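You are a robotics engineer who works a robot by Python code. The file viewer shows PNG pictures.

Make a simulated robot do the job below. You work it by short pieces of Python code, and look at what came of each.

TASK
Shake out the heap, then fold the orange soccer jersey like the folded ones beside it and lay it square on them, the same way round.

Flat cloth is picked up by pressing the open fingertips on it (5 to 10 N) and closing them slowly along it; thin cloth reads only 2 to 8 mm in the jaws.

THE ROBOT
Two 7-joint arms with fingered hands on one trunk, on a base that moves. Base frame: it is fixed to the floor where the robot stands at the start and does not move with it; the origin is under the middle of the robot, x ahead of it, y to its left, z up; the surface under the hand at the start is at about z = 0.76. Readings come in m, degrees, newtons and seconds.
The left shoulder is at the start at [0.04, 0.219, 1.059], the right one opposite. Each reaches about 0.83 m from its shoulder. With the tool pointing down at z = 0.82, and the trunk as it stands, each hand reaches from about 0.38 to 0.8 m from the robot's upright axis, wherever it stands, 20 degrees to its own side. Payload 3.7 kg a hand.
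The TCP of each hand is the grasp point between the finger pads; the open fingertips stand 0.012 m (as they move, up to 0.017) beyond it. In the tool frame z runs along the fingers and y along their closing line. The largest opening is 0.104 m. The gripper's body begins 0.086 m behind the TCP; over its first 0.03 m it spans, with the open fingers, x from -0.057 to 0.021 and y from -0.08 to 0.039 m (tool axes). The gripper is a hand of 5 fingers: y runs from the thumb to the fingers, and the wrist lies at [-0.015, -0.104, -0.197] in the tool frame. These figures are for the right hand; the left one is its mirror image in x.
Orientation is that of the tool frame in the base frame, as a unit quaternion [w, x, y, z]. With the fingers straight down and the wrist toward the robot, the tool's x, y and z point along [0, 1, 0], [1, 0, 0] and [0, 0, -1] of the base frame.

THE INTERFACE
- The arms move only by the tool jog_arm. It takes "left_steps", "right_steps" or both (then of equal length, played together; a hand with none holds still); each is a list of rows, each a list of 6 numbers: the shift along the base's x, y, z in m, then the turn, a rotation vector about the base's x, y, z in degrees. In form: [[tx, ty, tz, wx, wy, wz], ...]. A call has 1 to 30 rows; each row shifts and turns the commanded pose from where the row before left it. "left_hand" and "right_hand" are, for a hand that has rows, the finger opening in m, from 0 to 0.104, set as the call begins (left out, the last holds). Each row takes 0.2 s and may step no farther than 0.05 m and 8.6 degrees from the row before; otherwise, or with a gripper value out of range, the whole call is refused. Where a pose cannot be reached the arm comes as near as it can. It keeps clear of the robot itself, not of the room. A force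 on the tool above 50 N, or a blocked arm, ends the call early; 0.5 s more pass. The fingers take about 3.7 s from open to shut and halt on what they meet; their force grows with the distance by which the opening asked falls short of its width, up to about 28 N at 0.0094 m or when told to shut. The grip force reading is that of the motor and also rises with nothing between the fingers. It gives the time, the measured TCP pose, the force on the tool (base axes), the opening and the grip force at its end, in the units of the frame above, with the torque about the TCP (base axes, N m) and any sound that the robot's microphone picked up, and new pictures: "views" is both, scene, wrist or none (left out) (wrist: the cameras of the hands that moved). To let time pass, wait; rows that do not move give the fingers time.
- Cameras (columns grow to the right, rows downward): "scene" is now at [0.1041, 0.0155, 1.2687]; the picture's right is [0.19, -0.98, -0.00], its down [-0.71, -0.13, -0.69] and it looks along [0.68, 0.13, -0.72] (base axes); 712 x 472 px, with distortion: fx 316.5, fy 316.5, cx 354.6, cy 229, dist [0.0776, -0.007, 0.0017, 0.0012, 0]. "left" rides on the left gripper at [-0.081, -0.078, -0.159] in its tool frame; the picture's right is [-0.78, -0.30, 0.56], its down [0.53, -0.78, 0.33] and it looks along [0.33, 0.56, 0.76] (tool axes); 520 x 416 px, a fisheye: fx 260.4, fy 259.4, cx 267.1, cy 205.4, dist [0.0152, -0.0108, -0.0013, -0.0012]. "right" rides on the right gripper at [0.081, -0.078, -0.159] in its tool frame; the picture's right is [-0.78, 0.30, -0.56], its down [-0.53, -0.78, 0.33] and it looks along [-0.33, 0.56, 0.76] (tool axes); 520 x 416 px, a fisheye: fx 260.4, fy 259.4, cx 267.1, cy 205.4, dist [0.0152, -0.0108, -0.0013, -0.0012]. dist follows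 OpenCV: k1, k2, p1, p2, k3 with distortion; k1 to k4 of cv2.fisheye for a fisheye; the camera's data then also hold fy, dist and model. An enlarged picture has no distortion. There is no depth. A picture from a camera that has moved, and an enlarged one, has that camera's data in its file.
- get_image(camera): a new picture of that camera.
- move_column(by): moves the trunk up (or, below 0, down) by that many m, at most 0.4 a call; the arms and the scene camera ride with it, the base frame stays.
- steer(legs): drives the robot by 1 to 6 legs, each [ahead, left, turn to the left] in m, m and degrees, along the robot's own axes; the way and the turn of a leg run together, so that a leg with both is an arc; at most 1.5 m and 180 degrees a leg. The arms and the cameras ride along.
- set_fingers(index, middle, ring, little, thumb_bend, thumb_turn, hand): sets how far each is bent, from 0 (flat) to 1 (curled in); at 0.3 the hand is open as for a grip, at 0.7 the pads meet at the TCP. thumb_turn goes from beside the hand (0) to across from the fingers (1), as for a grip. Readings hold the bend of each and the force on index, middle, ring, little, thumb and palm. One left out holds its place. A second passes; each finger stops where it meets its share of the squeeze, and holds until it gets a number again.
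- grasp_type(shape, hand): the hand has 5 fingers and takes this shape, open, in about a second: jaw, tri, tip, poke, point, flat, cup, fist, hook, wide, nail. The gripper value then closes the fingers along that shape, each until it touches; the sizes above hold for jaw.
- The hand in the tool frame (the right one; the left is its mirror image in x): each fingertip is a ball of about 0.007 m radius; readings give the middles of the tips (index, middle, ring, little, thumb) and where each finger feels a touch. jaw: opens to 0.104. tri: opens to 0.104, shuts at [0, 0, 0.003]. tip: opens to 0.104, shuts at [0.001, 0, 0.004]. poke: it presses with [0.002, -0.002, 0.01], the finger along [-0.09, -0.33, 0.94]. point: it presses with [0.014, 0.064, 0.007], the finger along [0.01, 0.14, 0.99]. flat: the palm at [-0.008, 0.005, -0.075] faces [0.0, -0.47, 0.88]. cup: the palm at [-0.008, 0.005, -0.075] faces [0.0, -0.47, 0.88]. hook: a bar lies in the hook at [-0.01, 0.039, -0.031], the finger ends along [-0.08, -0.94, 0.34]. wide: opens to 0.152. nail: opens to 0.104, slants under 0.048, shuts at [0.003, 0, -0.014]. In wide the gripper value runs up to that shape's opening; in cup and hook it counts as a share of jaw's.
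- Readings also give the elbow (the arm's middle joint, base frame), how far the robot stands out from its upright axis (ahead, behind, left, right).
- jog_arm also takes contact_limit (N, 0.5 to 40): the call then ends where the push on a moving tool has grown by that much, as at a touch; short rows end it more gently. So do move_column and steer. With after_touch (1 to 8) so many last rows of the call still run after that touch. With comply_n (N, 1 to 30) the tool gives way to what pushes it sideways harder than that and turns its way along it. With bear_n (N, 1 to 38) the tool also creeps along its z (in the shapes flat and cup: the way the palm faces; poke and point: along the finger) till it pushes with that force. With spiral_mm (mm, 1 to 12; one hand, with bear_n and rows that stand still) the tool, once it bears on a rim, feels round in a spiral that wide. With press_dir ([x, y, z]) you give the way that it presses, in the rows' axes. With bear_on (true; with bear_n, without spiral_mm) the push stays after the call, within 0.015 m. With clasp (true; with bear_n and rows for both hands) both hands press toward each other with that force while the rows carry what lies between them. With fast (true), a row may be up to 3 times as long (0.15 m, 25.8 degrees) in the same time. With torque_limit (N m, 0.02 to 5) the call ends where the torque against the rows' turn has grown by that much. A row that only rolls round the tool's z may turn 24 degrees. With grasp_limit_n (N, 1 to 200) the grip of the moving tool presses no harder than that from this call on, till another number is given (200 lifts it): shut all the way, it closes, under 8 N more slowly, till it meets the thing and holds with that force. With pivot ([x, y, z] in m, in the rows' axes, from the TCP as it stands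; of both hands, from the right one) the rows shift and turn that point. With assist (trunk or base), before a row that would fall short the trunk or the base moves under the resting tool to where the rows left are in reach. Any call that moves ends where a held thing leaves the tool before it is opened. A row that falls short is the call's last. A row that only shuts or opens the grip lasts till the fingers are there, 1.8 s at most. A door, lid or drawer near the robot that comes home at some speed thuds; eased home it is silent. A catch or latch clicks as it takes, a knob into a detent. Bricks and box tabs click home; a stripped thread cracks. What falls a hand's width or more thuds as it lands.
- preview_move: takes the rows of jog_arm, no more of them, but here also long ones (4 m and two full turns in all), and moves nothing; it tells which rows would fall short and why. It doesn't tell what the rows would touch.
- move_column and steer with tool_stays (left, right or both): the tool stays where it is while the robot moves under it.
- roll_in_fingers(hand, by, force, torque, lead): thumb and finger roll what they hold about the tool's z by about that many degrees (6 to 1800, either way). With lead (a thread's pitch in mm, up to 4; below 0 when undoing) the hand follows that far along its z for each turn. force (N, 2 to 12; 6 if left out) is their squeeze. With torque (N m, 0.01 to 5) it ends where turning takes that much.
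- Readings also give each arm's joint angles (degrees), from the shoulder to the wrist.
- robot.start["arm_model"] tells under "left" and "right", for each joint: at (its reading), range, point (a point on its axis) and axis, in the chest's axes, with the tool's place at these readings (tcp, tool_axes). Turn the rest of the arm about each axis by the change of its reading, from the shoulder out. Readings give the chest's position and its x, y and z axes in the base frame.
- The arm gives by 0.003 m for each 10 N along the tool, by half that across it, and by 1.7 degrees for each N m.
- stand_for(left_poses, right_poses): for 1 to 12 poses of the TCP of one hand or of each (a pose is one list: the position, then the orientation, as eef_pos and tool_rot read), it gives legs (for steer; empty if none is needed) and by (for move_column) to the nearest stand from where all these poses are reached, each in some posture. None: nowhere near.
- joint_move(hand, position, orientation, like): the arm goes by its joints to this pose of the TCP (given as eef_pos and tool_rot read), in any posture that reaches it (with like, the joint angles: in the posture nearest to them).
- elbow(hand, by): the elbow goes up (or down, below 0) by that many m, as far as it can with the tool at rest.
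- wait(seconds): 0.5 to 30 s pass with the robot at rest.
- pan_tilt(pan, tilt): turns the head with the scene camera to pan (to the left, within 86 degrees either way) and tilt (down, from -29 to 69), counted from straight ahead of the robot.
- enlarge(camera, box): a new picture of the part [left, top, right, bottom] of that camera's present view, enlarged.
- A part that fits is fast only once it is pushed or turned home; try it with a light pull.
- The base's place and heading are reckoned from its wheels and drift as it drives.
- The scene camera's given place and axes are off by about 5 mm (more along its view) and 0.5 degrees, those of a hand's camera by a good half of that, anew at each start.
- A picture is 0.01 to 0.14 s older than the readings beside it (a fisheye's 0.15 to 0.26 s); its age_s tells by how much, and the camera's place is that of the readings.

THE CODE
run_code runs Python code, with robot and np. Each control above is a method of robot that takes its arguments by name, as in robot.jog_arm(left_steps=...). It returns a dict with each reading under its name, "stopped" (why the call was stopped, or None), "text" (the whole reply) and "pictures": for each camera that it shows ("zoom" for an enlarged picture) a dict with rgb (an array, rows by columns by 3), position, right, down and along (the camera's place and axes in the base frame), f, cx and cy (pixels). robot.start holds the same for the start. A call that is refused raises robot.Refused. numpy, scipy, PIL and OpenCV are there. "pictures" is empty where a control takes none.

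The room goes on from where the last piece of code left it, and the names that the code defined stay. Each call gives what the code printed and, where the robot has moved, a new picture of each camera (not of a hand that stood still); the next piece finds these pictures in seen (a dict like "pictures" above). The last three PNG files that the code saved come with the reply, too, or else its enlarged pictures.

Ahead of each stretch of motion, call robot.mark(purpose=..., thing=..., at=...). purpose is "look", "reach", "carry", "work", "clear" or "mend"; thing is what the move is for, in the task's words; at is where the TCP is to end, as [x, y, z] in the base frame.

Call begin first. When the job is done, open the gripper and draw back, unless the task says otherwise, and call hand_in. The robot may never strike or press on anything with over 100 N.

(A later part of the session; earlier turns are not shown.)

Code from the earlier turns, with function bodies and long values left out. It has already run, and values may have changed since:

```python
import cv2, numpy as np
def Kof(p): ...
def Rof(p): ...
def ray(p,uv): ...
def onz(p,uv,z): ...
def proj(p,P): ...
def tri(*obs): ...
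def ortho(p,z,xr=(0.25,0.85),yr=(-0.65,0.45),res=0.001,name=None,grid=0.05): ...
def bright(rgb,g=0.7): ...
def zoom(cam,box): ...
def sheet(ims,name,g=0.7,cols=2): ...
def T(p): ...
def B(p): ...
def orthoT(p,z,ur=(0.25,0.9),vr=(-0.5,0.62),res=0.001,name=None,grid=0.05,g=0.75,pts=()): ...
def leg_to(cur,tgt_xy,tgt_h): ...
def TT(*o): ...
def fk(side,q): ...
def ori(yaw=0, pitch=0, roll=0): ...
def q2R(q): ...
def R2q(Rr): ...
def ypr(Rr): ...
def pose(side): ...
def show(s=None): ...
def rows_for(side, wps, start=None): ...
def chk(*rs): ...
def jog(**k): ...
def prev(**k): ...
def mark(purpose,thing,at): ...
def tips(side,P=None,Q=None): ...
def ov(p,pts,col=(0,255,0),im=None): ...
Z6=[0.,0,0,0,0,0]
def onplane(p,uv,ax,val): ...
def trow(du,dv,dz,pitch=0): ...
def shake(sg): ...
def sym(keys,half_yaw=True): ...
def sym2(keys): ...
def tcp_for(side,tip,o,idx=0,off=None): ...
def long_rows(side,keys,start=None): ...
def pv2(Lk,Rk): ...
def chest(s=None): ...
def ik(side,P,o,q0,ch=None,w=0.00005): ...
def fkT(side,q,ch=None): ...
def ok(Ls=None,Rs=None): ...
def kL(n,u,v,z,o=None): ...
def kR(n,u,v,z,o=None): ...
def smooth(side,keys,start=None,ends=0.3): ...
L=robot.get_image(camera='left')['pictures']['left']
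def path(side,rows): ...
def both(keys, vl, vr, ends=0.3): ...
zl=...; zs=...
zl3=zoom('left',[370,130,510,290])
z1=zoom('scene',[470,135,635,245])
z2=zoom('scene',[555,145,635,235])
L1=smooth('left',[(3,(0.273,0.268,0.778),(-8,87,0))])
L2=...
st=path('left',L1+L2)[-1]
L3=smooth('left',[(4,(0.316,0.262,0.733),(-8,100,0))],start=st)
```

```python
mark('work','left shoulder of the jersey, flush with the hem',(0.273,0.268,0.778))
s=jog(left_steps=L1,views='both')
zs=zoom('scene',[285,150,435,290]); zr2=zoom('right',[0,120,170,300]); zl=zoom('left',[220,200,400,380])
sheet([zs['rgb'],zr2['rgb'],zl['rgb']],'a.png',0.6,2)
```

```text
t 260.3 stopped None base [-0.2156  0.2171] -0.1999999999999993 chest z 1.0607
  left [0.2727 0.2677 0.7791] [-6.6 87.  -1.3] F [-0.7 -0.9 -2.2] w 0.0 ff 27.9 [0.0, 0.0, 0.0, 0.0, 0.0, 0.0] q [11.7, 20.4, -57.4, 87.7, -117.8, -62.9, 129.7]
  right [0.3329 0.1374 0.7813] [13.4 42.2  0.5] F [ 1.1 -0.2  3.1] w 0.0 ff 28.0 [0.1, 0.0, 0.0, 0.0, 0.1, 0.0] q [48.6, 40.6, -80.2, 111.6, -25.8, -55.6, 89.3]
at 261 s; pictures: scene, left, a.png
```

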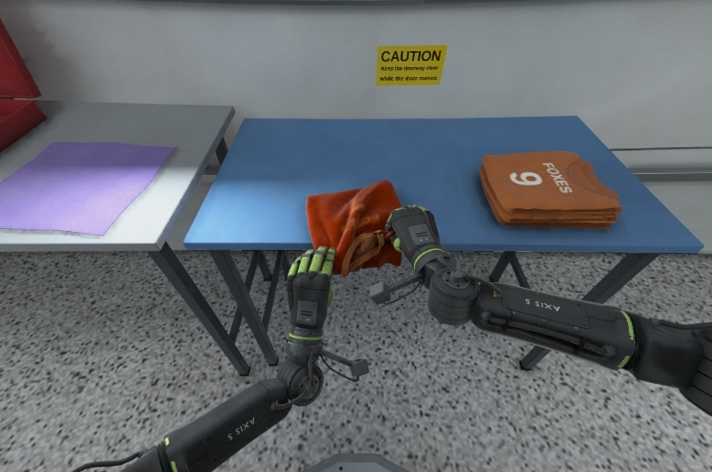

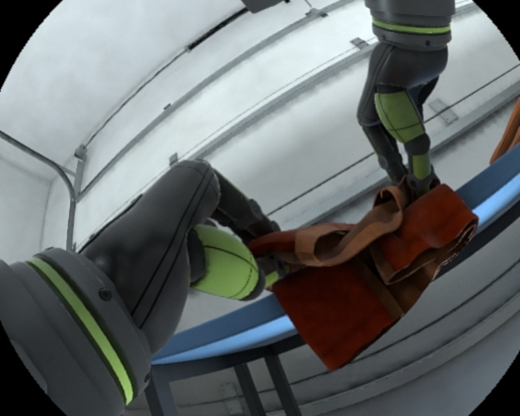

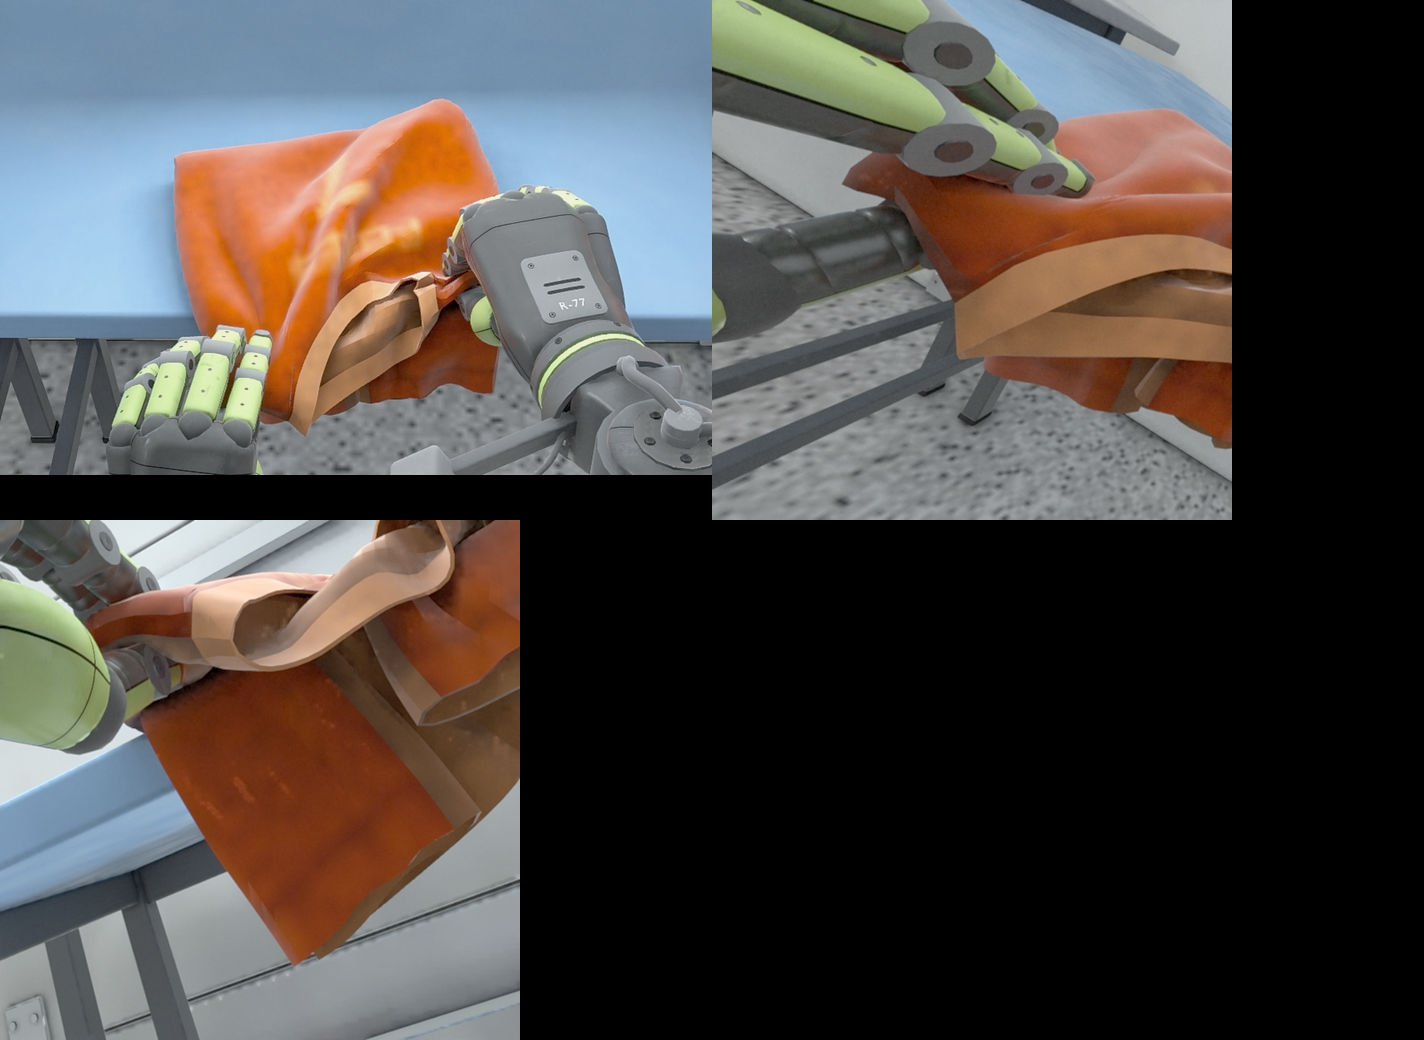

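```python
print('hem L',TT((zl,(297,446)),(zr2,(273,375))))
print('flap inner L',TT((zl,(482,293)),(zr2,(425,410))))
for u in (0.298,): print(u,onplane(zl,[(140,195),(215,330),(297,446),(317,438),(400,365),(482,293),(315,140)],0,u))
print('fold',onplane(zs,[(175,157),(260,143),(350,131),(440,100),(470,112)],2,0.778))
print('left side',onplane(zs,[(175,200),(183,280),(198,325)],2,0.77))
print('collar tip L',TT((zl,(238,150)),(zs,(304,435))),TT((zr2,(245,358)),(zs,(304,435))))
print(tips('left'))
```

```text
hem L (array([0.2827, 0.2591, 0.6811]), [0.0028, 0.0028])
flap inner L (array([0.2914, 0.2007, 0.6975]), [0.0009, 0.0009])
0.298 [[0.298  0.286  0.762 ]
 [0.298  0.277  0.7134]
 [0.298  0.2662 0.6794]
 [0.298  0.2599 0.6796]
 [0.298  0.23   0.6886]
 [0.298  0.2013 0.6973]
 [0.298  0.2212 0.7529]]
fold [[0.4507 0.3299 0.778 ]
 [0.4656 0.272  0.778 ]
 [0.4788 0.2089 0.778 ]
 [0.5141 0.143  0.778 ]
 [0.5002 0.1222 0.778 ]]
left side [[0.416  0.3271 0.77  ]
 [0.343  0.3144 0.77  ]
 [0.3062 0.3017 0.77  ]]
collar tip L (array([0.2428, 0.2365, 0.7467]), [0.0002, 0.0002]) (array([0.2436, 0.2375, 0.7381]), [0.0042, 0.0042])
[[0.2764 0.2618 0.7836]
 [0.2795 0.2753 0.7824]
 [0.2766 0.2944 0.7793]
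 [0.2674 0.3118 0.7799]
 [0.2744 0.266  0.7675]]
at 261 s; pictures: none, as the robot has not moved
```

```python
def fkey(F,v,o,w):
    # TCP for the finger pads at F=(u,z)
    off=T(ori(*o).apply([0,w/2+0.0075,0.004]))
    return np.array([F[0],v,F[1]])-off
W=lambda k:min(0.104,0.0056*(k+1))
keys=[(2,(0.280,0.794),0.267,(-9,81,0)),(5,(0.298,0.800),0.264,(-14,60,0)),(8,(0.318,0.791),0.261,(-16,46,0)),(10,(0.323,0.780),0.260,(-16,45,0)),(14,(0.323,0.779),0.260,(-14,50,0)),(18,(0.323,0.779),0.260,(-8,62,0))]
LA=smooth('left',[(k,fkey(F,v,o,W(k)),o) for k,F,v,o in keys])
for k,(p,Q) in enumerate(path('left',LA),1):
    w=W(k); print(k,'F',(p+T(Q.apply([0,w/2+0.0075,0.004]))).round(3),'Th',(p+T(Q.apply([0,-w/2-0.0075,0.003]))).round(3),'cam',(p+T(Q.apply([-0.081,-0.078,-0.159]))).round(3))
p,Q=pose('right'); print('Rcam',p+T(Q.apply([0.081,-0.078,-0.159])))
print(ok(LA))
```

```text
1 F [0.278 0.267 0.792] Th [0.275 0.268 0.766] cam [0.097 0.212 0.716]
2 F [0.28  0.267 0.794] Th [0.274 0.268 0.763] cam [0.094 0.214 0.727]
3 F [0.284 0.266 0.796] Th [0.274 0.268 0.761] cam [0.09  0.22  0.745]
4 F [0.291 0.265 0.799] Th [0.274 0.269 0.759] cam [0.089 0.227 0.771]
5 F [0.298 0.264 0.8  ] Th [0.274 0.27  0.758] cam [0.092 0.232 0.793]
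6 F [0.305 0.263 0.799] Th [0.274 0.271 0.756] cam [0.097 0.235 0.809]
7 F [0.313 0.262 0.795] Th [0.274 0.273 0.751] cam [0.105 0.236 0.821]
8 F [0.318 0.261 0.791] Th [0.274 0.274 0.745] cam [0.109 0.237 0.825]
9 F [0.321 0.26  0.785] Th [0.272 0.274 0.736] cam [0.11  0.237 0.819]
10 F [0.323 0.26  0.78 ] Th [0.27  0.275 0.727] cam [0.111 0.237 0.813]
11 F [0.324 0.26  0.778] Th [0.268 0.276 0.721] cam [0.11  0.236 0.808]
12 F [0.324 0.26  0.778] Th [0.265 0.276 0.715] cam [0.107 0.235 0.802]
13 F [0.323 0.26  0.779] Th [0.262 0.276 0.71 ] cam [0.104 0.233 0.794]
14 F [0.323 0.26  0.779] Th [0.261 0.276 0.704] cam [0.103 0.231 0.786]
15 F [0.324 0.26  0.779] Th [0.261 0.274 0.696] cam [0.102 0.227 0.775]
16 F [0.324 0.26  0.779] Th [0.263 0.272 0.688] cam [0.103 0.221 0.76 ]
17 F [0.324 0.26  0.779] Th [0.265 0.27  0.68 ] cam [0.104 0.214 0.745]
18 F [0.323 0.26  0.779] Th [0.267 0.268 0.674] cam [0.105 0.209 0.734]
Rcam [0.1539 0.1765 0.8472]
rows 18 max step 0.0074 8.2
True
at 261 s; pictures: scene
```

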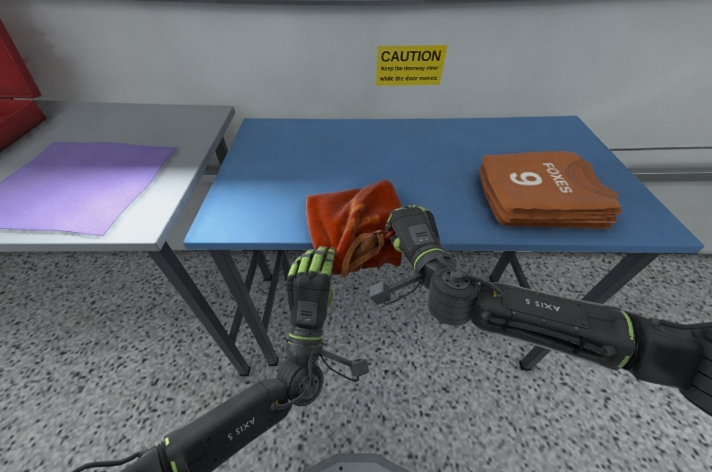

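```python
mark('reach','left corner of the folded jersey, all layers',tuple(path('left',LA)[-1][0]))
s=jog(left_steps=LA,left_hand=0.104,views='both')
zs=zoom('scene',[285,150,435,290]); zr2=zoom('right',[0,120,200,330]); zl=zoom('left',[210,150,440,390])
sheet([zs['rgb'],zr2['rgb'],zl['rgb']],'a.png',0.6,2)
print(tips('left'))
```

```text
t 264.9 stopped None base [-0.2156  0.2171] -0.1999999999999993 chest z 1.0607
  left [0.2922 0.2642 0.7285] [-7.3 62.2 -0.8] F [ 0.  -0.6  0.5] w 0.102 ff 0.0 [0.1, 0.1, 0.0, 0.0, 0.0, 0.0] q [4.0, 16.2, -44.1, 97.2, -92.6, -37.7, 104.8]
  right [0.3327 0.1375 0.7814] [13.4 42.2  0.5] F [ 1.3 -0.4  2.9] w 0.0 ff 27.4 [0.0, 0.0, 0.0, 0.1, 0.0, 0.1] q [48.6, 40.6, -80.2, 111.5, -25.8, -55.6, 89.3]
[[0.3205 0.2542 0.7799]
 [0.3249 0.2714 0.7789]
 [0.3231 0.288  0.7814]
 [0.3082 0.3061 0.7878]
 [0.267  0.2677 0.674 ]]
at 265 s; pictures: scene, left, a.png
```

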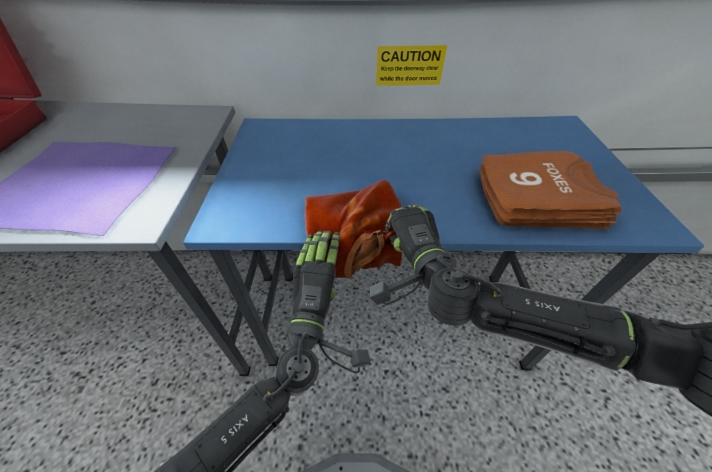

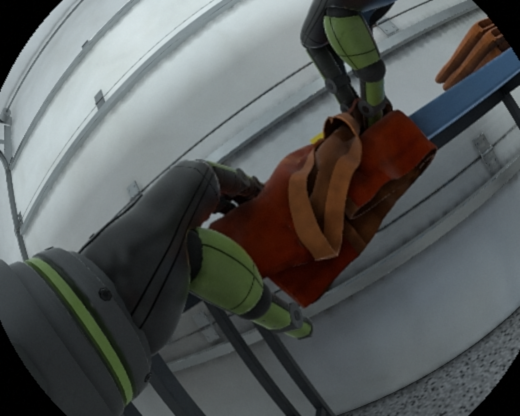

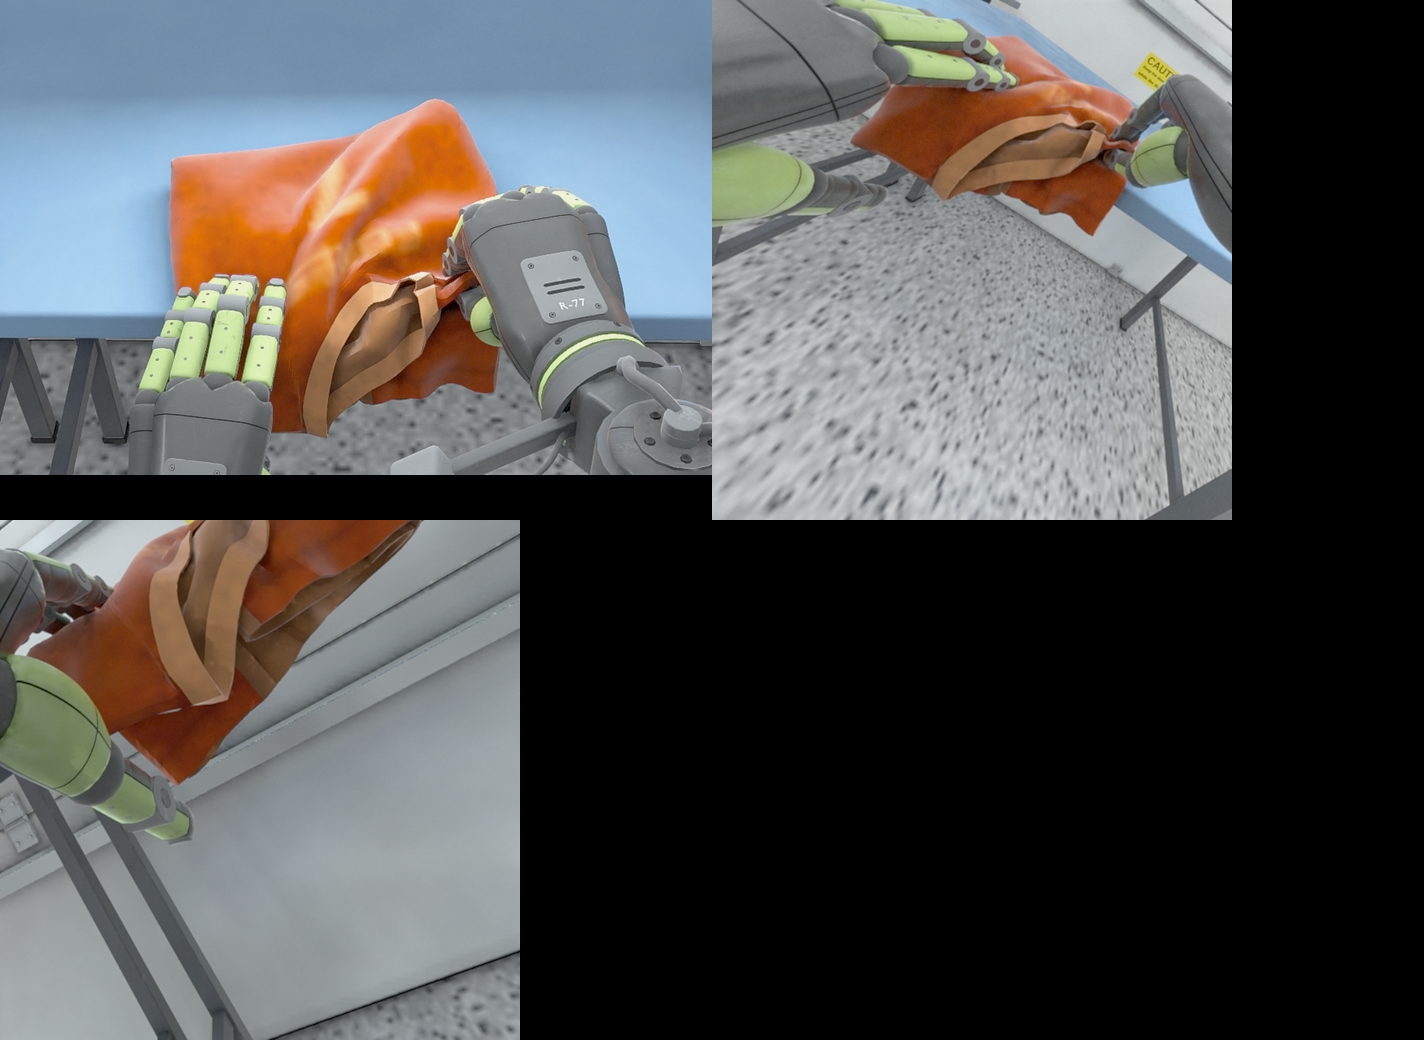

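```python
print('collar tip',TT((zl,(223,184)),(zs,(327,437)),(zr2,(234,200))))
print('collar base',TT((zl,(188,187)),(zs,(305,432)),(zr2,(220,183))))
for u in (0.285,0.295,0.305): print(u,onplane(zl,[(177,263),(120,215),(225,215),(268,178)],0,u))
print('shoulder corner',[onplane(zr2,[(140,145)],0,u) for u in (0.26,0.27,0.28)])
print('seam',onplane(zl,[(110,212),(150,195)],0,0.275))
print('cam',T(zl['position']))
z6=zoom('left',[245,230,345,345]); sheet([z6['rgb']],'a.png',0.5,1)
```

```text
collar tip (array([0.2657, 0.223 , 0.7045]), [0.0013, 0.0037, 0.0045])
collar base (array([0.2659, 0.2362, 0.71  ]), [0.0009, 0.0036, 0.0043])
0.285 [[0.285  0.2624 0.6815]
 [0.285  0.2742 0.7124]
 [0.285  0.2323 0.6899]
 [0.285  0.2081 0.6948]]
0.295 [[0.295  0.2653 0.6786]
 [0.295  0.2779 0.7112]
 [0.295  0.2336 0.6874]
 [0.295  0.2081 0.6927]]
0.305 [[0.305  0.2683 0.6756]
 [0.305  0.2815 0.71  ]
 [0.305  0.2349 0.685 ]
 [0.305  0.208  0.6905]]
shoulder corner [array([0.26  , 0.2857, 0.7031]), array([0.27  , 0.296 , 0.6896]), array([0.28  , 0.3063, 0.6761])]
seam [[0.275  0.274  0.7169]
 [0.275  0.2542 0.7146]]
cam [0.1056 0.2093 0.7341]
at 265 s; pictures: a.png
```

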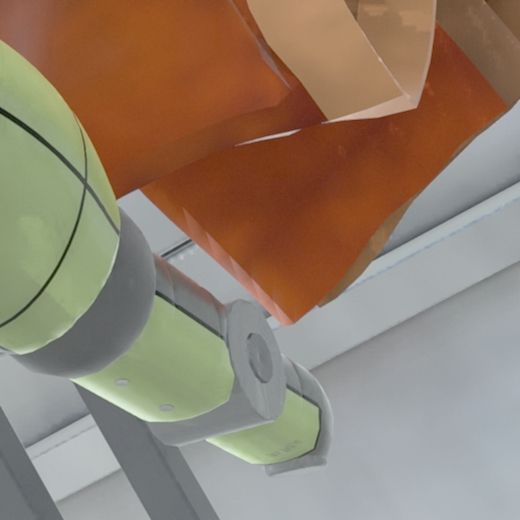

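```python
def tkey(Th,v,o,w):
    off=T(ori(*o).apply([0,-w/2-0.0078,0.002]))
    return np.array([Th[0],v,Th[1]])-off
w=0.104
keys=[(2,fkey((0.323,0.779),0.258,(-3,75,0),w),(-3,75,0)),
(5,fkey((0.323,0.779),0.253,(5,92,0),w),(5,92,0)),
(7,tkey((0.324,0.677),0.252,(5,97,0),w),(5,97,0)),
(9,tkey((0.304,0.686),0.252,(5,100,0),w),(5,100,0)),
(11,tkey((0.284,0.704),0.252,(4,100,0),w),(4,100,0)),
(14,tkey((0.268,0.738),0.252,(2,100,0),w),(2,100,0))]
LB=smooth('left',keys)
for k,(p,Q) in enumerate(path('left',LB),1):
    print(k,'F',(p+T(Q.apply([0,w/2+0.0075,0.004]))).round(3),'Th',(p+T(Q.apply([0,-w/2-0.0075,0.003]))).round(3),'cam',(p+T(Q.apply([-0.081,-0.078,-0.159]))).round(3))
if ok(LB):
    mark('reach','left corner of the folded jersey, all layers',tuple(path('left',LB)[-1][0]))
    s=jog(left_steps=LB,views='both')
    zs=zoom('scene',[285,150,435,290]); zr2=zoom('right',[0,120,170,300]); zl=zoom('left',[210,190,400,380])
    sheet([zs['rgb'],zr2['rgb'],zl['rgb']],'a.png',0.55,2)
    print(tips('left'))
```

```text
1 F [0.323 0.259 0.779] Th [0.278 0.264 0.669] cam [0.114 0.199 0.713]
2 F [0.323 0.258 0.779] Th [0.291 0.26  0.664] cam [0.126 0.187 0.688]
3 F [0.324 0.257 0.779] Th [0.305 0.257 0.662] cam [0.142 0.175 0.668]
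4 F [0.325 0.255 0.779] Th [0.318 0.255 0.66 ] cam [0.161 0.164 0.649]
5 F [0.323 0.253 0.779] Th [0.326 0.253 0.66 ] cam [0.173 0.159 0.636]
6 F [0.318 0.252 0.786] Th [0.327 0.252 0.667] cam [0.175 0.158 0.635]
7 F [0.311 0.251 0.796] Th [0.325 0.252 0.677] cam [0.174 0.158 0.639]
8 F [0.299 0.251 0.8  ] Th [0.317 0.252 0.682] cam [0.167 0.158 0.638]
9 F [0.285 0.25  0.804] Th [0.305 0.252 0.686] cam [0.156 0.158 0.64 ]
10 F [0.274 0.25  0.812] Th [0.294 0.252 0.694] cam [0.145 0.159 0.648]
11 F [0.265 0.251 0.822] Th [0.285 0.252 0.704] cam [0.135 0.16  0.658]
12 F [0.259 0.251 0.834] Th [0.278 0.252 0.716] cam [0.127 0.162 0.67 ]
13 F [0.253 0.251 0.846] Th [0.273 0.252 0.729] cam [0.12  0.164 0.682]
14 F [0.249 0.251 0.856] Th [0.269 0.252 0.738] cam [0.116 0.166 0.692]
rows 14 max step 0.0138 7.5
t 268.5 stopped None base [-0.2156  0.2171] -0.1999999999999993 chest z 1.0606
  left [0.2557 0.2512 0.7953] [-176.6   80.2  178.6] F [-1.1 -0.3 -2.4] w 0.1037 ff 0.1 [0.1, 0.0, 0.0, 0.0, 0.0, 0.1] q [11.9, 10.0, -56.4, 75.8, -130.0, -78.1, 127.7]
  right [0.3323 0.1372 0.781 ] [13.5 42.2  0.6] F [ 1.  -0.3  4.2] w 0.0 ff 28.1 [0.1, 0.0, 0.0, 0.0, 0.0, 0.0] q [48.5, 40.7, -80.2, 111.6, -25.9, -55.6, 89.4]
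[[0.2489 0.245  0.8536]
 [0.2495 0.2611 0.854 ]
 [0.2442 0.2781 0.8542]
 [0.2259 0.2933 0.8488]
 [0.2671 0.2521 0.7367]]
at 269 s; pictures: scene, left, a.png
```

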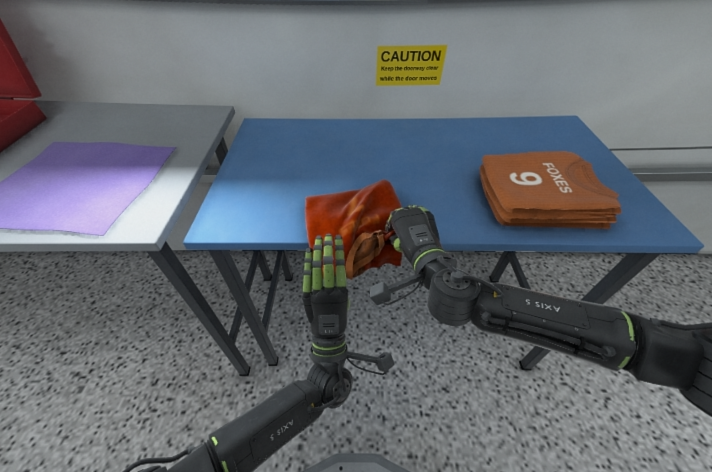

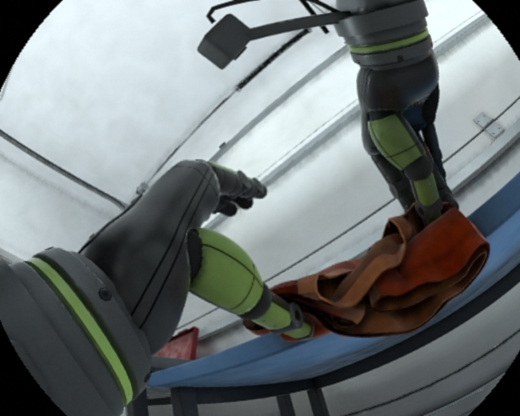

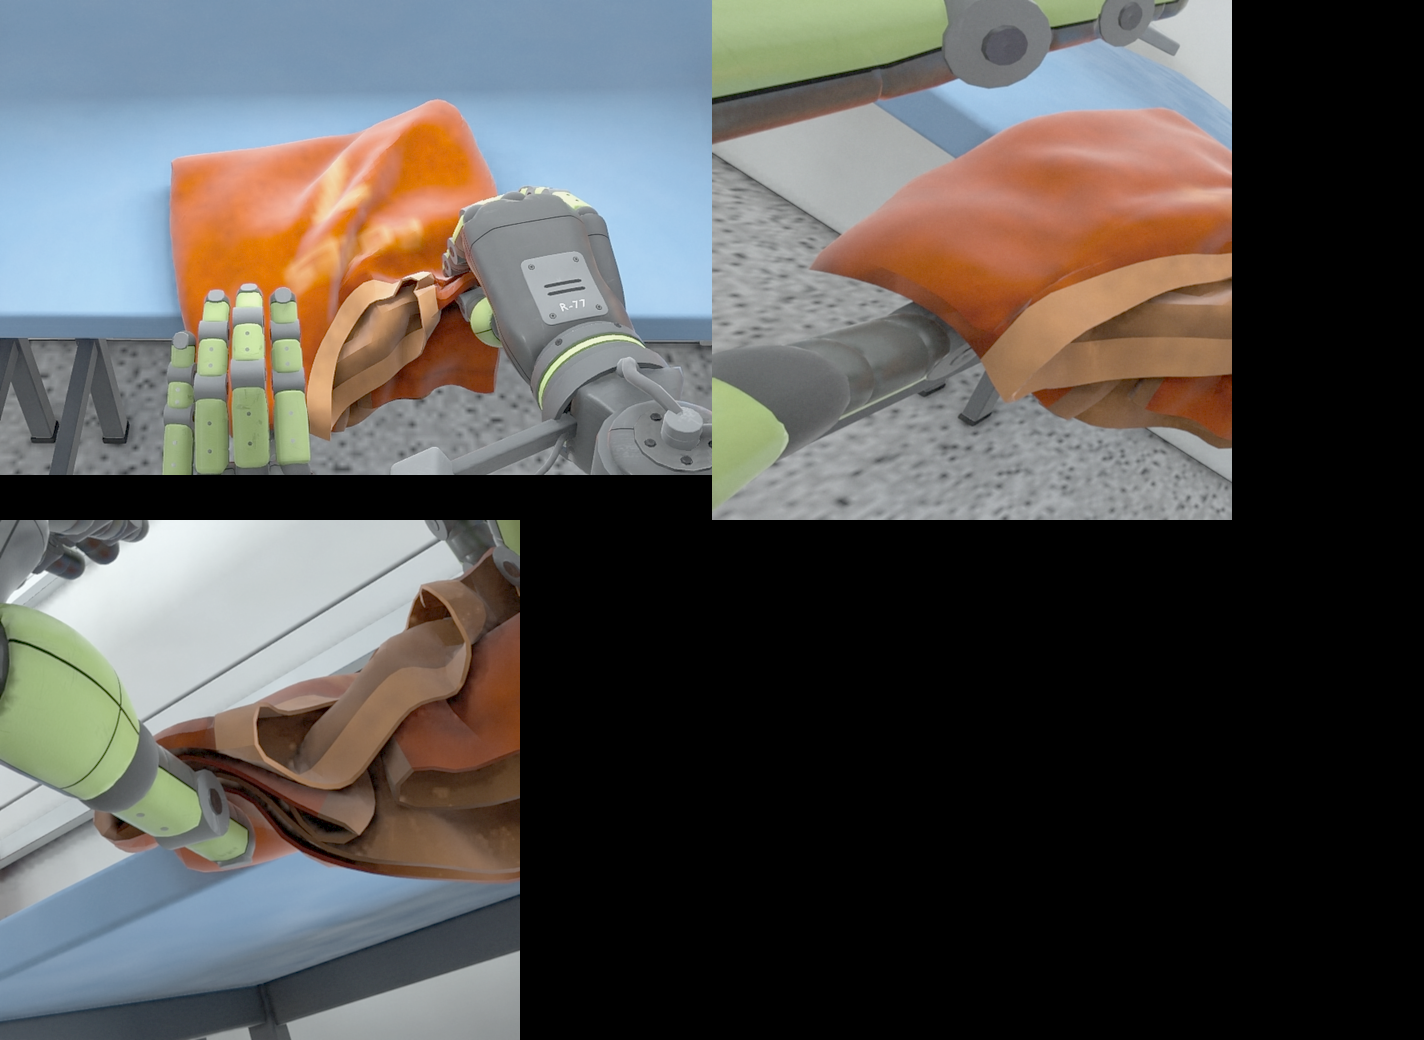

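```python
Wc=lambda k:max(0.0,0.104-0.0056*(k+0.5))
keys=[(k,tkey(Th,v,o,Wc(k)),o) for k,Th,v,o in [(6,(0.268,0.745),0.253,(1,97,0)),(12,(0.269,0.753),0.254,(0,93,0)),(18,(0.269,0.760),0.255,(-2,88,0))]]
LC=smooth('left',keys,ends=0.5)+[Z6]
if ok(LC):
    s=jog(left_steps=LC,left_hand=0.0,views='both')
    zs=zoom('scene',[285,150,435,290]); zr2=zoom('right',[0,120,170,300]); zl=zoom('left',[225,205,345,325])
    sheet([zs['rgb'],zr2['rgb'],zl['rgb']],'a.png',0.55,2)
    print(tips('left'))
```

```text
rows 19 max step 0.0018 0.9
t 273.0 stopped None base [-0.2156  0.2171] -0.1999999999999993 chest z 1.0606
  left [0.2668 0.2555 0.7685] [ 2.9 88.2 -5. ] F [-0.7 -1.2 -1.9] w 0.0041 ff 28.7 [0.0, 0.0, 0.1, 0.1, 0.0, 0.0] q [9.5, 13.6, -55.4, 82.4, -121.7, -67.2, 126.7]
  right [0.3323 0.1373 0.781 ] [13.5 42.2  0.6] F [ 1.  -0.3  4.2] w 0.0 ff 28.1 [0.0, 0.0, 0.0, 0.0, 0.0, 0.0] q [48.5, 40.7, -80.2, 111.6, -25.9, -55.6, 89.4]
[[0.2702 0.2491 0.7684]
 [0.2694 0.2687 0.7677]
 [0.2693 0.2834 0.7676]
 [0.2574 0.298  0.809 ]
 [0.2682 0.2542 0.7509]]
at 273 s; pictures: scene, left, a.png
```

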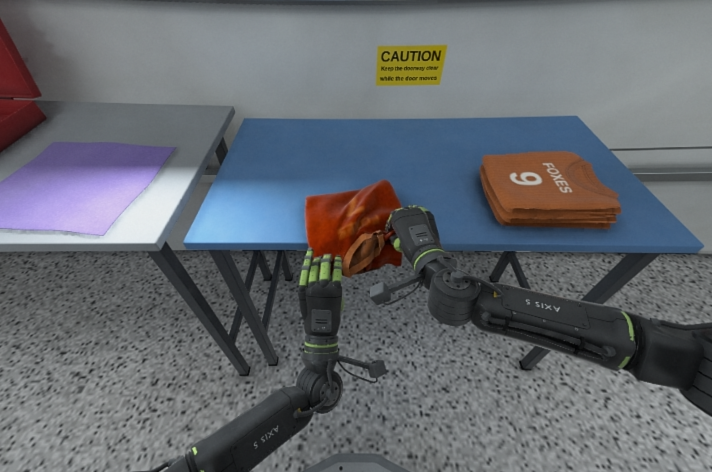

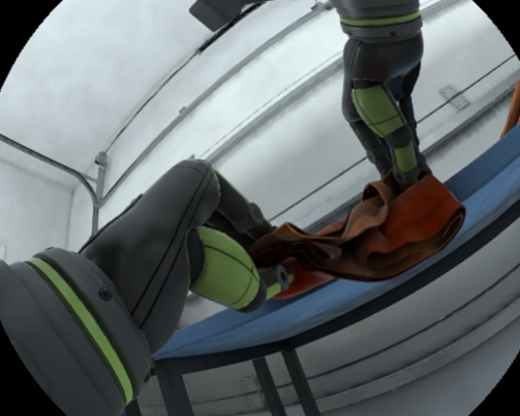

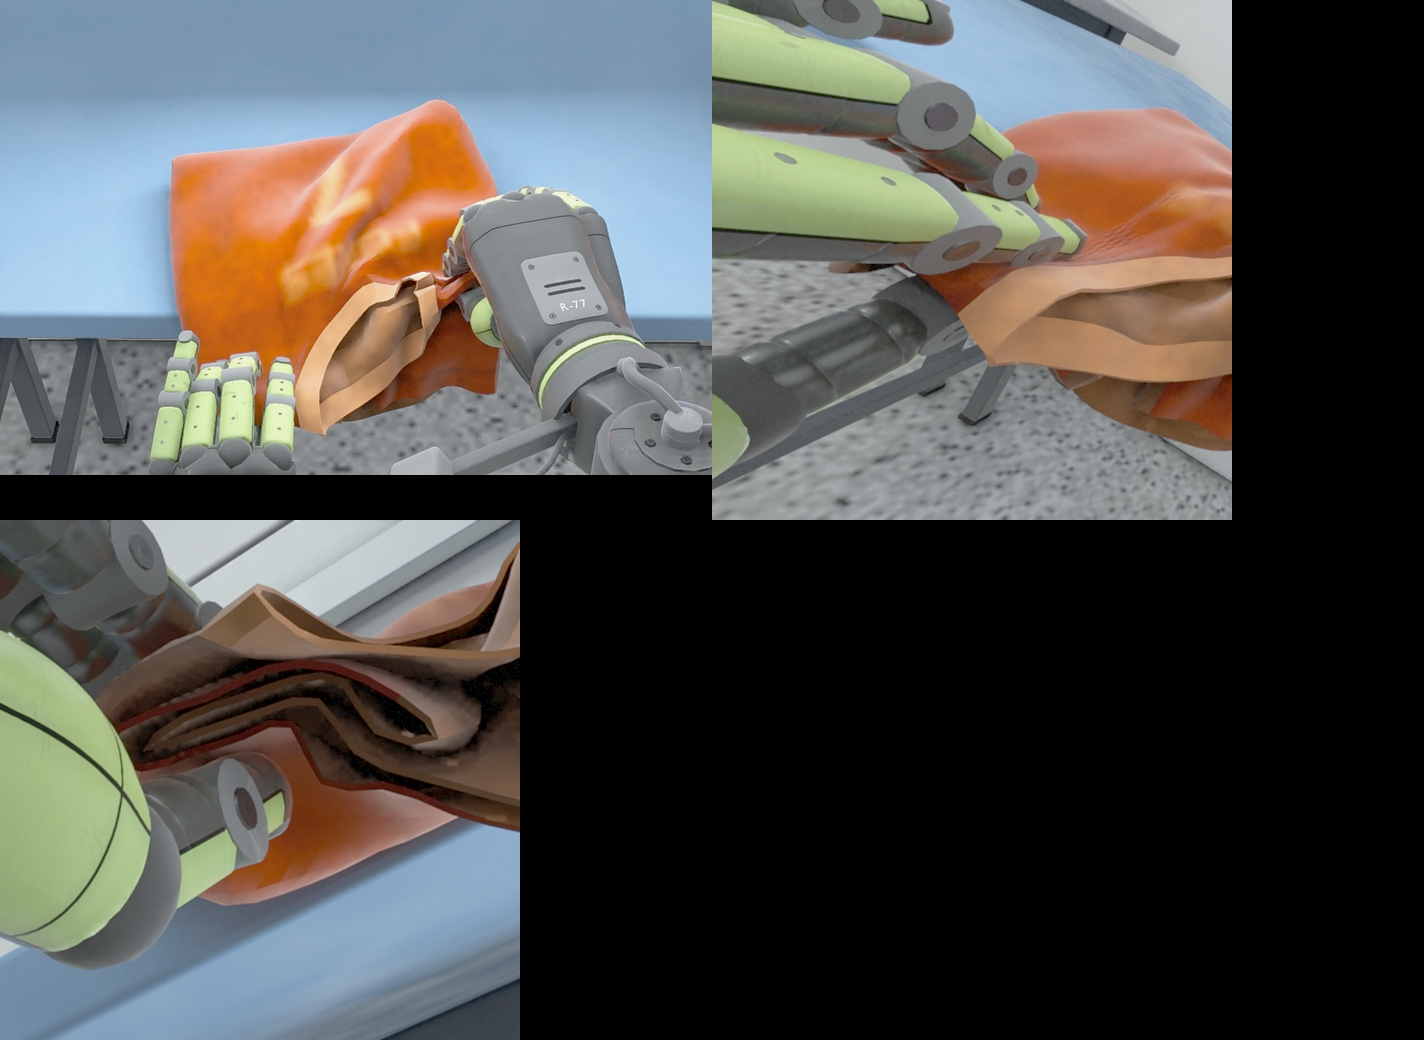

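```python
Ls=smooth('left',[(4,(0.268,0.272,0.780),(-10,88,0)),(9,(0.268,0.280,0.776),(-13,87,0))])
Rs=smooth('right',[(3,(0.324,0.137,0.812),(14,50,0)),(6,(0.294,0.135,0.812),(14,69,0)),(9,(0.279,0.134,0.783),(14,85,0))])
if ok(Ls,Rs):
    mark('work','right shoulder of the jersey, flush with the hem',(0.279,0.134,0.783))
    s=jog(left_steps=Ls,right_steps=Rs,views='both')
    zs=zoom('scene',[285,150,435,290]); zr=zoom('right',[120,200,310,390]); zl=zoom('left',[340,110,520,300])
    sheet([zs['rgb'],zr['rgb'],zl['rgb']],'a.png',0.55,2)
```

```text
rows 9 max step 0.0062 2.4
rows 9 max step 0.0138 7.0
t 275.7 stopped None base [-0.2156  0.2171] -0.1999999999999993 chest z 1.0601
  left [0.2687 0.2805 0.7766] [-12.3  87.2  -0.4] F [-1.3 -1.  -2.8] w 0.0002 ff 28.0 [0.0, 0.0, 0.0, 0.0, 0.0, 0.0] q [11.5, 24.6, -57.2, 89.0, -120.1, -61.1, 136.3]
  right [0.2789 0.1345 0.7803] [14.5 84.8 -0.7] F [ 1.2 -0.2 -1.1] w 0.0 ff 28.1 [0.1, 0.0, 0.1, 0.0, 0.0, 0.0] q [30.7, 34.2, -83.5, 91.9, -98.0, -74.7, 131.0]
at 276 s; pictures: scene, right, left, a.png
```

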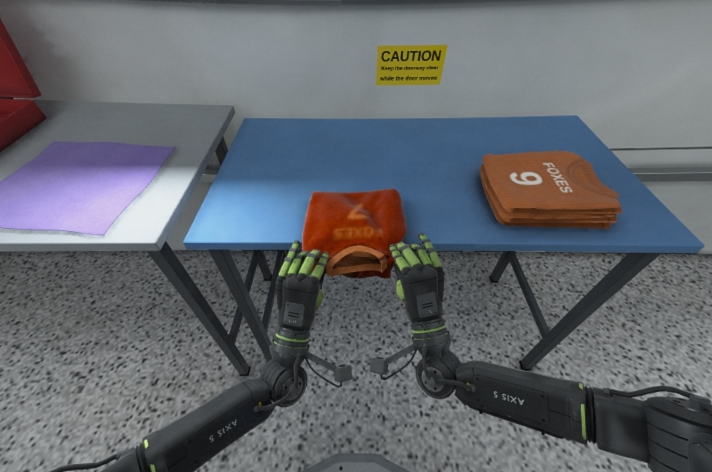

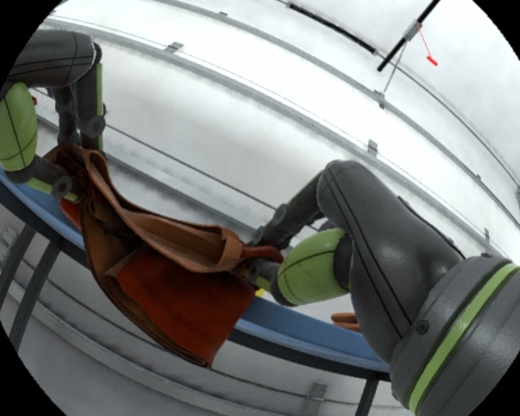

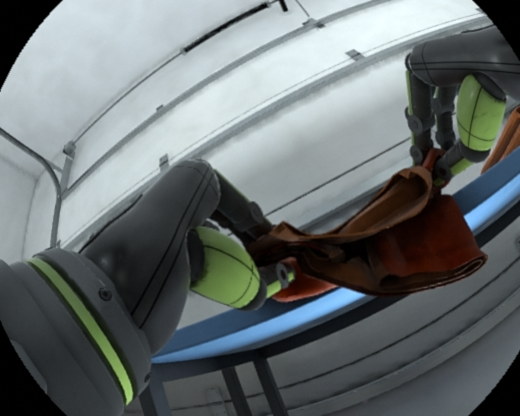

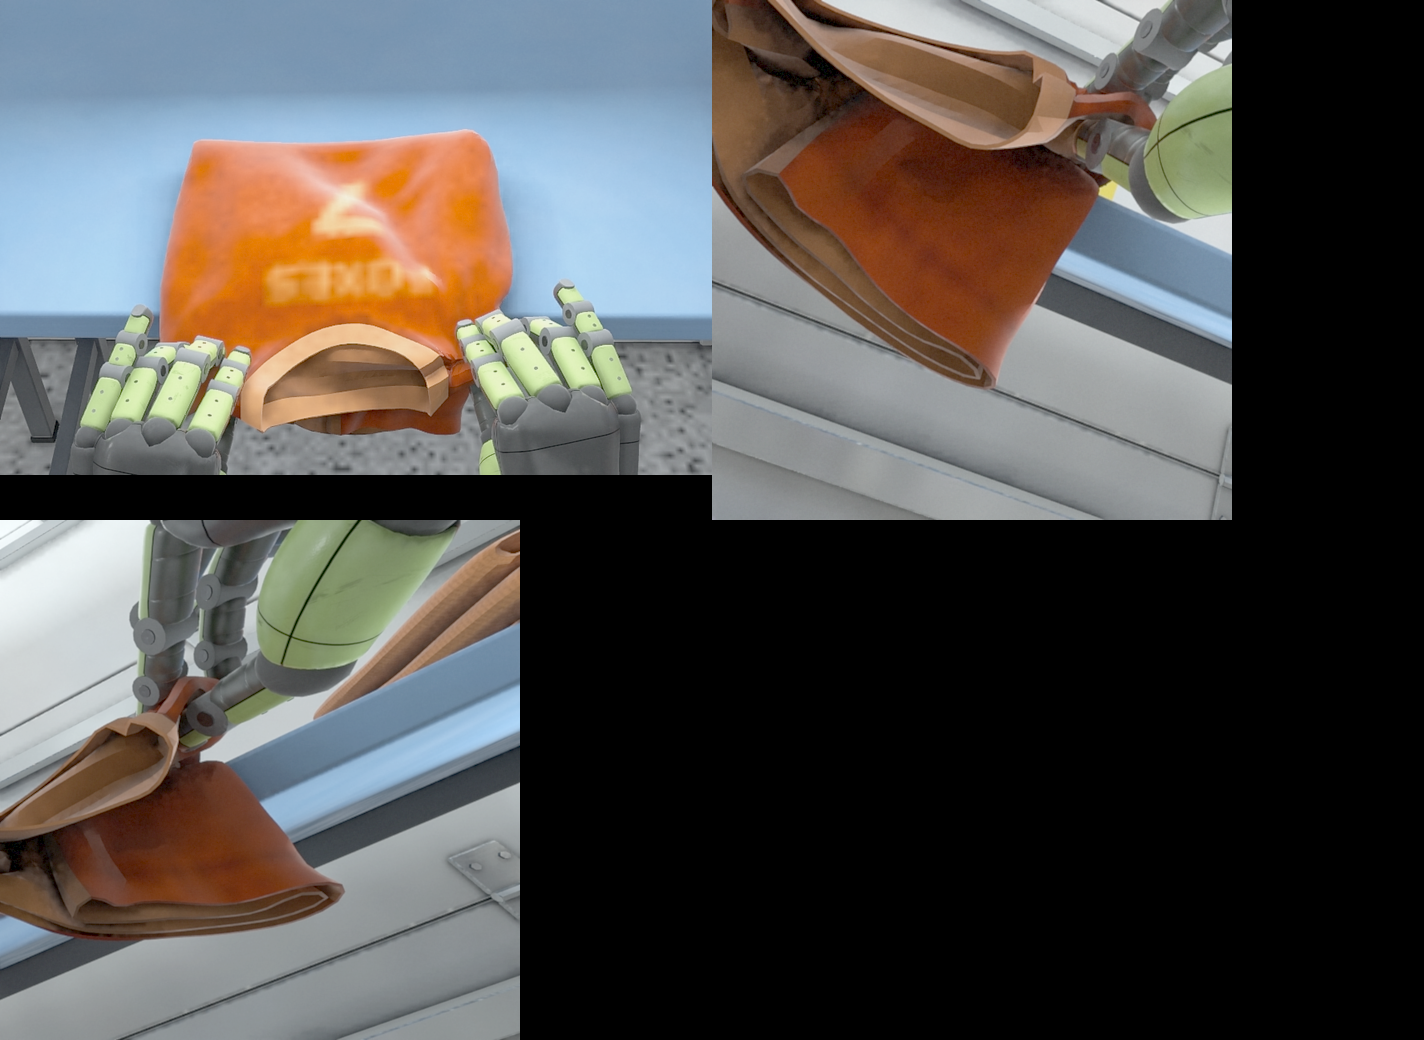

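```python
print('hem R',TT((zr,(283,385)),(zl,(343,372))),TT((zr,(283,385)),(zs,(459,433))))
print('flap inner R',TT((zr,(35,173)),(zl,(75,398))))
print('side at edge',TT((zr,(386,185)),(zl,(218,243))))
print('collar base R',TT((zr,(362,95)),(zl,(160,192))),'tip',TT((zr,(322,125)),(zl,(165,240))))
print('collar tips scene',onplane(zs,[(432,414),(262,430)],2,0.765))
print('fold',onplane(zs,[(193,141),(280,142),(380,141),(470,130),(490,140)],2,0.778))
print('sides',onplane(zs,[(175,200),(163,290),(498,190),(512,260),(500,305)],2,0.772))
print(tips('right'),tips('left'))
```

```text
hem R (array([0.2765, 0.1388, 0.6927]), [0.0037, 0.0037]) (array([0.2837, 0.1376, 0.6881]), [0.0015, 0.0015])
flap inner R (array([0.2567, 0.222 , 0.7164]), [0.0029, 0.0029])
side at edge (array([0.3078, 0.123 , 0.7588]), [0.0018, 0.0018])
collar base R (array([0.2534, 0.1541, 0.7714]), [0.0028, 0.0028]) tip (array([0.2637, 0.1603, 0.7581]), [0.0011, 0.0011])
collar tips scene [[0.2443 0.1636 0.765 ]
 [0.2333 0.2596 0.765 ]]
fold [[0.4671 0.319  0.778 ]
 [0.4661 0.258  0.778 ]
 [0.4673 0.188  0.778 ]
 [0.4794 0.124  0.778 ]
 [0.4686 0.1109 0.778 ]]
sides [[0.4134 0.3266 0.772 ]
 [0.3323 0.3255 0.772 ]
 [0.4236 0.1091 0.772 ]
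 [0.3583 0.1067 0.772 ]
 [0.3204 0.1181 0.772 ]]
[[0.282  0.1412 0.7833]
 [0.2848 0.1281 0.7822]
 [0.2856 0.1083 0.7802]
 [0.281  0.0906 0.8196]
 [0.2808 0.1362 0.7673]] [[0.2704 0.2729 0.7766]
 [0.2749 0.2889 0.7765]
 [0.2747 0.3071 0.7753]
 [0.2675 0.3249 0.8171]
 [0.2693 0.2794 0.7593]]
at 276 s; pictures: none, as the robot has not moved
```

```python
keys=[(2,(0.285,0.794),0.136,(14,79,0)),(5,(0.301,0.800),0.140,(15,58,0)),(8,(0.318,0.791),0.145,(15,43,0)),(10,(0.323,0.780),0.148,(15,40,0)),(14,(0.323,0.779),0.148,(14,44,0)),(18,(0.323,0.779),0.148,(12,56,0))]
RA=smooth('right',[(k,fkey(F,v,o,W(k)),o) for k,F,v,o in keys])
LA=smooth('left',[(10,(0.268,0.281,0.776),(-21,87,0)),(18,(0.268,0.281,0.776),(-23,87,0))])
for k,(p,Q) in enumerate(path('right',RA),1):
    w=W(k); print(k,'F',(p+T(Q.apply([0,w/2+0.0075,0.004]))).round(3),'Th',(p+T(Q.apply([0,-w/2-0.0075,0.003]))).round(3),'cam',(p+T(Q.apply([0.081,-0.078,-0.159]))).round(3))
if ok(LA,RA):
    mark('reach','right corner of the folded jersey, all layers',tuple(path('right',RA)[-1][0]))
    s=jog(left_steps=LA,right_steps=RA,right_hand=0.104,views='both')
    zs=zoom('scene',[285,150,435,290]); zr=zoom('right',[110,160,330,380]); zl=zoom('left',[330,110,520,300])
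    sheet([zs['rgb'],zr['rgb'],zl['rgb']],'a.png',0.55,2)
    print(tips('right'))
```

```text
1 F [0.284 0.136 0.792] Th [0.28  0.135 0.766] cam [0.096 0.173 0.723]
2 F [0.285 0.136 0.794] Th [0.278 0.134 0.763] cam [0.093 0.172 0.733]
3 F [0.289 0.137 0.796] Th [0.277 0.134 0.761] cam [0.09  0.17  0.751]
4 F [0.295 0.138 0.799] Th [0.276 0.134 0.76 ] cam [0.091 0.168 0.777]
5 F [0.301 0.14  0.8  ] Th [0.275 0.133 0.759] cam [0.094 0.168 0.8  ]
6 F [0.307 0.142 0.799] Th [0.274 0.133 0.757] cam [0.1   0.17  0.816]
7 F [0.314 0.143 0.795] Th [0.273 0.133 0.752] cam [0.107 0.172 0.829]
8 F [0.318 0.145 0.791] Th [0.271 0.132 0.747] cam [0.111 0.174 0.835]
9 F [0.321 0.147 0.785] Th [0.268 0.133 0.739] cam [0.114 0.175 0.834]
10 F [0.323 0.148 0.78 ] Th [0.266 0.133 0.732] cam [0.115 0.176 0.83 ]
11 F [0.324 0.148 0.779] Th [0.263 0.132 0.726] cam [0.113 0.176 0.826]
12 F [0.323 0.148 0.778] Th [0.259 0.131 0.721] cam [0.11  0.176 0.821]
13 F [0.323 0.148 0.779] Th [0.255 0.131 0.716] cam [0.107 0.176 0.815]
14 F [0.323 0.148 0.779] Th [0.253 0.131 0.711] cam [0.105 0.177 0.808]
15 F [0.324 0.148 0.779] Th [0.253 0.131 0.704] cam [0.103 0.178 0.797]
16 F [0.324 0.148 0.779] Th [0.254 0.132 0.695] cam [0.101 0.18  0.782]
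17 F [0.324 0.148 0.779] Th [0.255 0.133 0.687] cam [0.099 0.182 0.767]
18 F [0.323 0.148 0.779] Th [0.257 0.134 0.681] cam [0.099 0.183 0.756]
rows 18 max step 0.0001 1.0
rows 18 max step 0.0068 7.9
t 280.0 stopped None base [-0.2156  0.2171] -0.1999999999999993 chest z 1.0603
  left [0.2678 0.2807 0.7749] [-21.7  86.6  -1.4] F [-1.1 -0.1 -2.6] w 0.0002 ff 28.5 [0.1, 0.0, 0.0, 0.0, 0.0, 0.1] q [15.7, 30.6, -61.3, 88.9, -122.3, -58.8, 148.0]
  right [0.2868 0.1398 0.7323] [12.4 55.8 -0.4] F [ 0.9 -0.3 -0.2] w 0.0953 ff 0.1 [0.1, 0.1, 0.1, 0.0, 0.0, 0.0] q [32.1, 37.9, -80.9, 105.8, -62.6, -60.1, 107.0]
[[0.32   0.1534 0.7796]
 [0.3249 0.1373 0.7797]
 [0.3265 0.1213 0.7824]
 [0.3114 0.1018 0.7907]
 [0.255  0.1327 0.6834]]
at 281 s; pictures: scene, right, left, a.png
```

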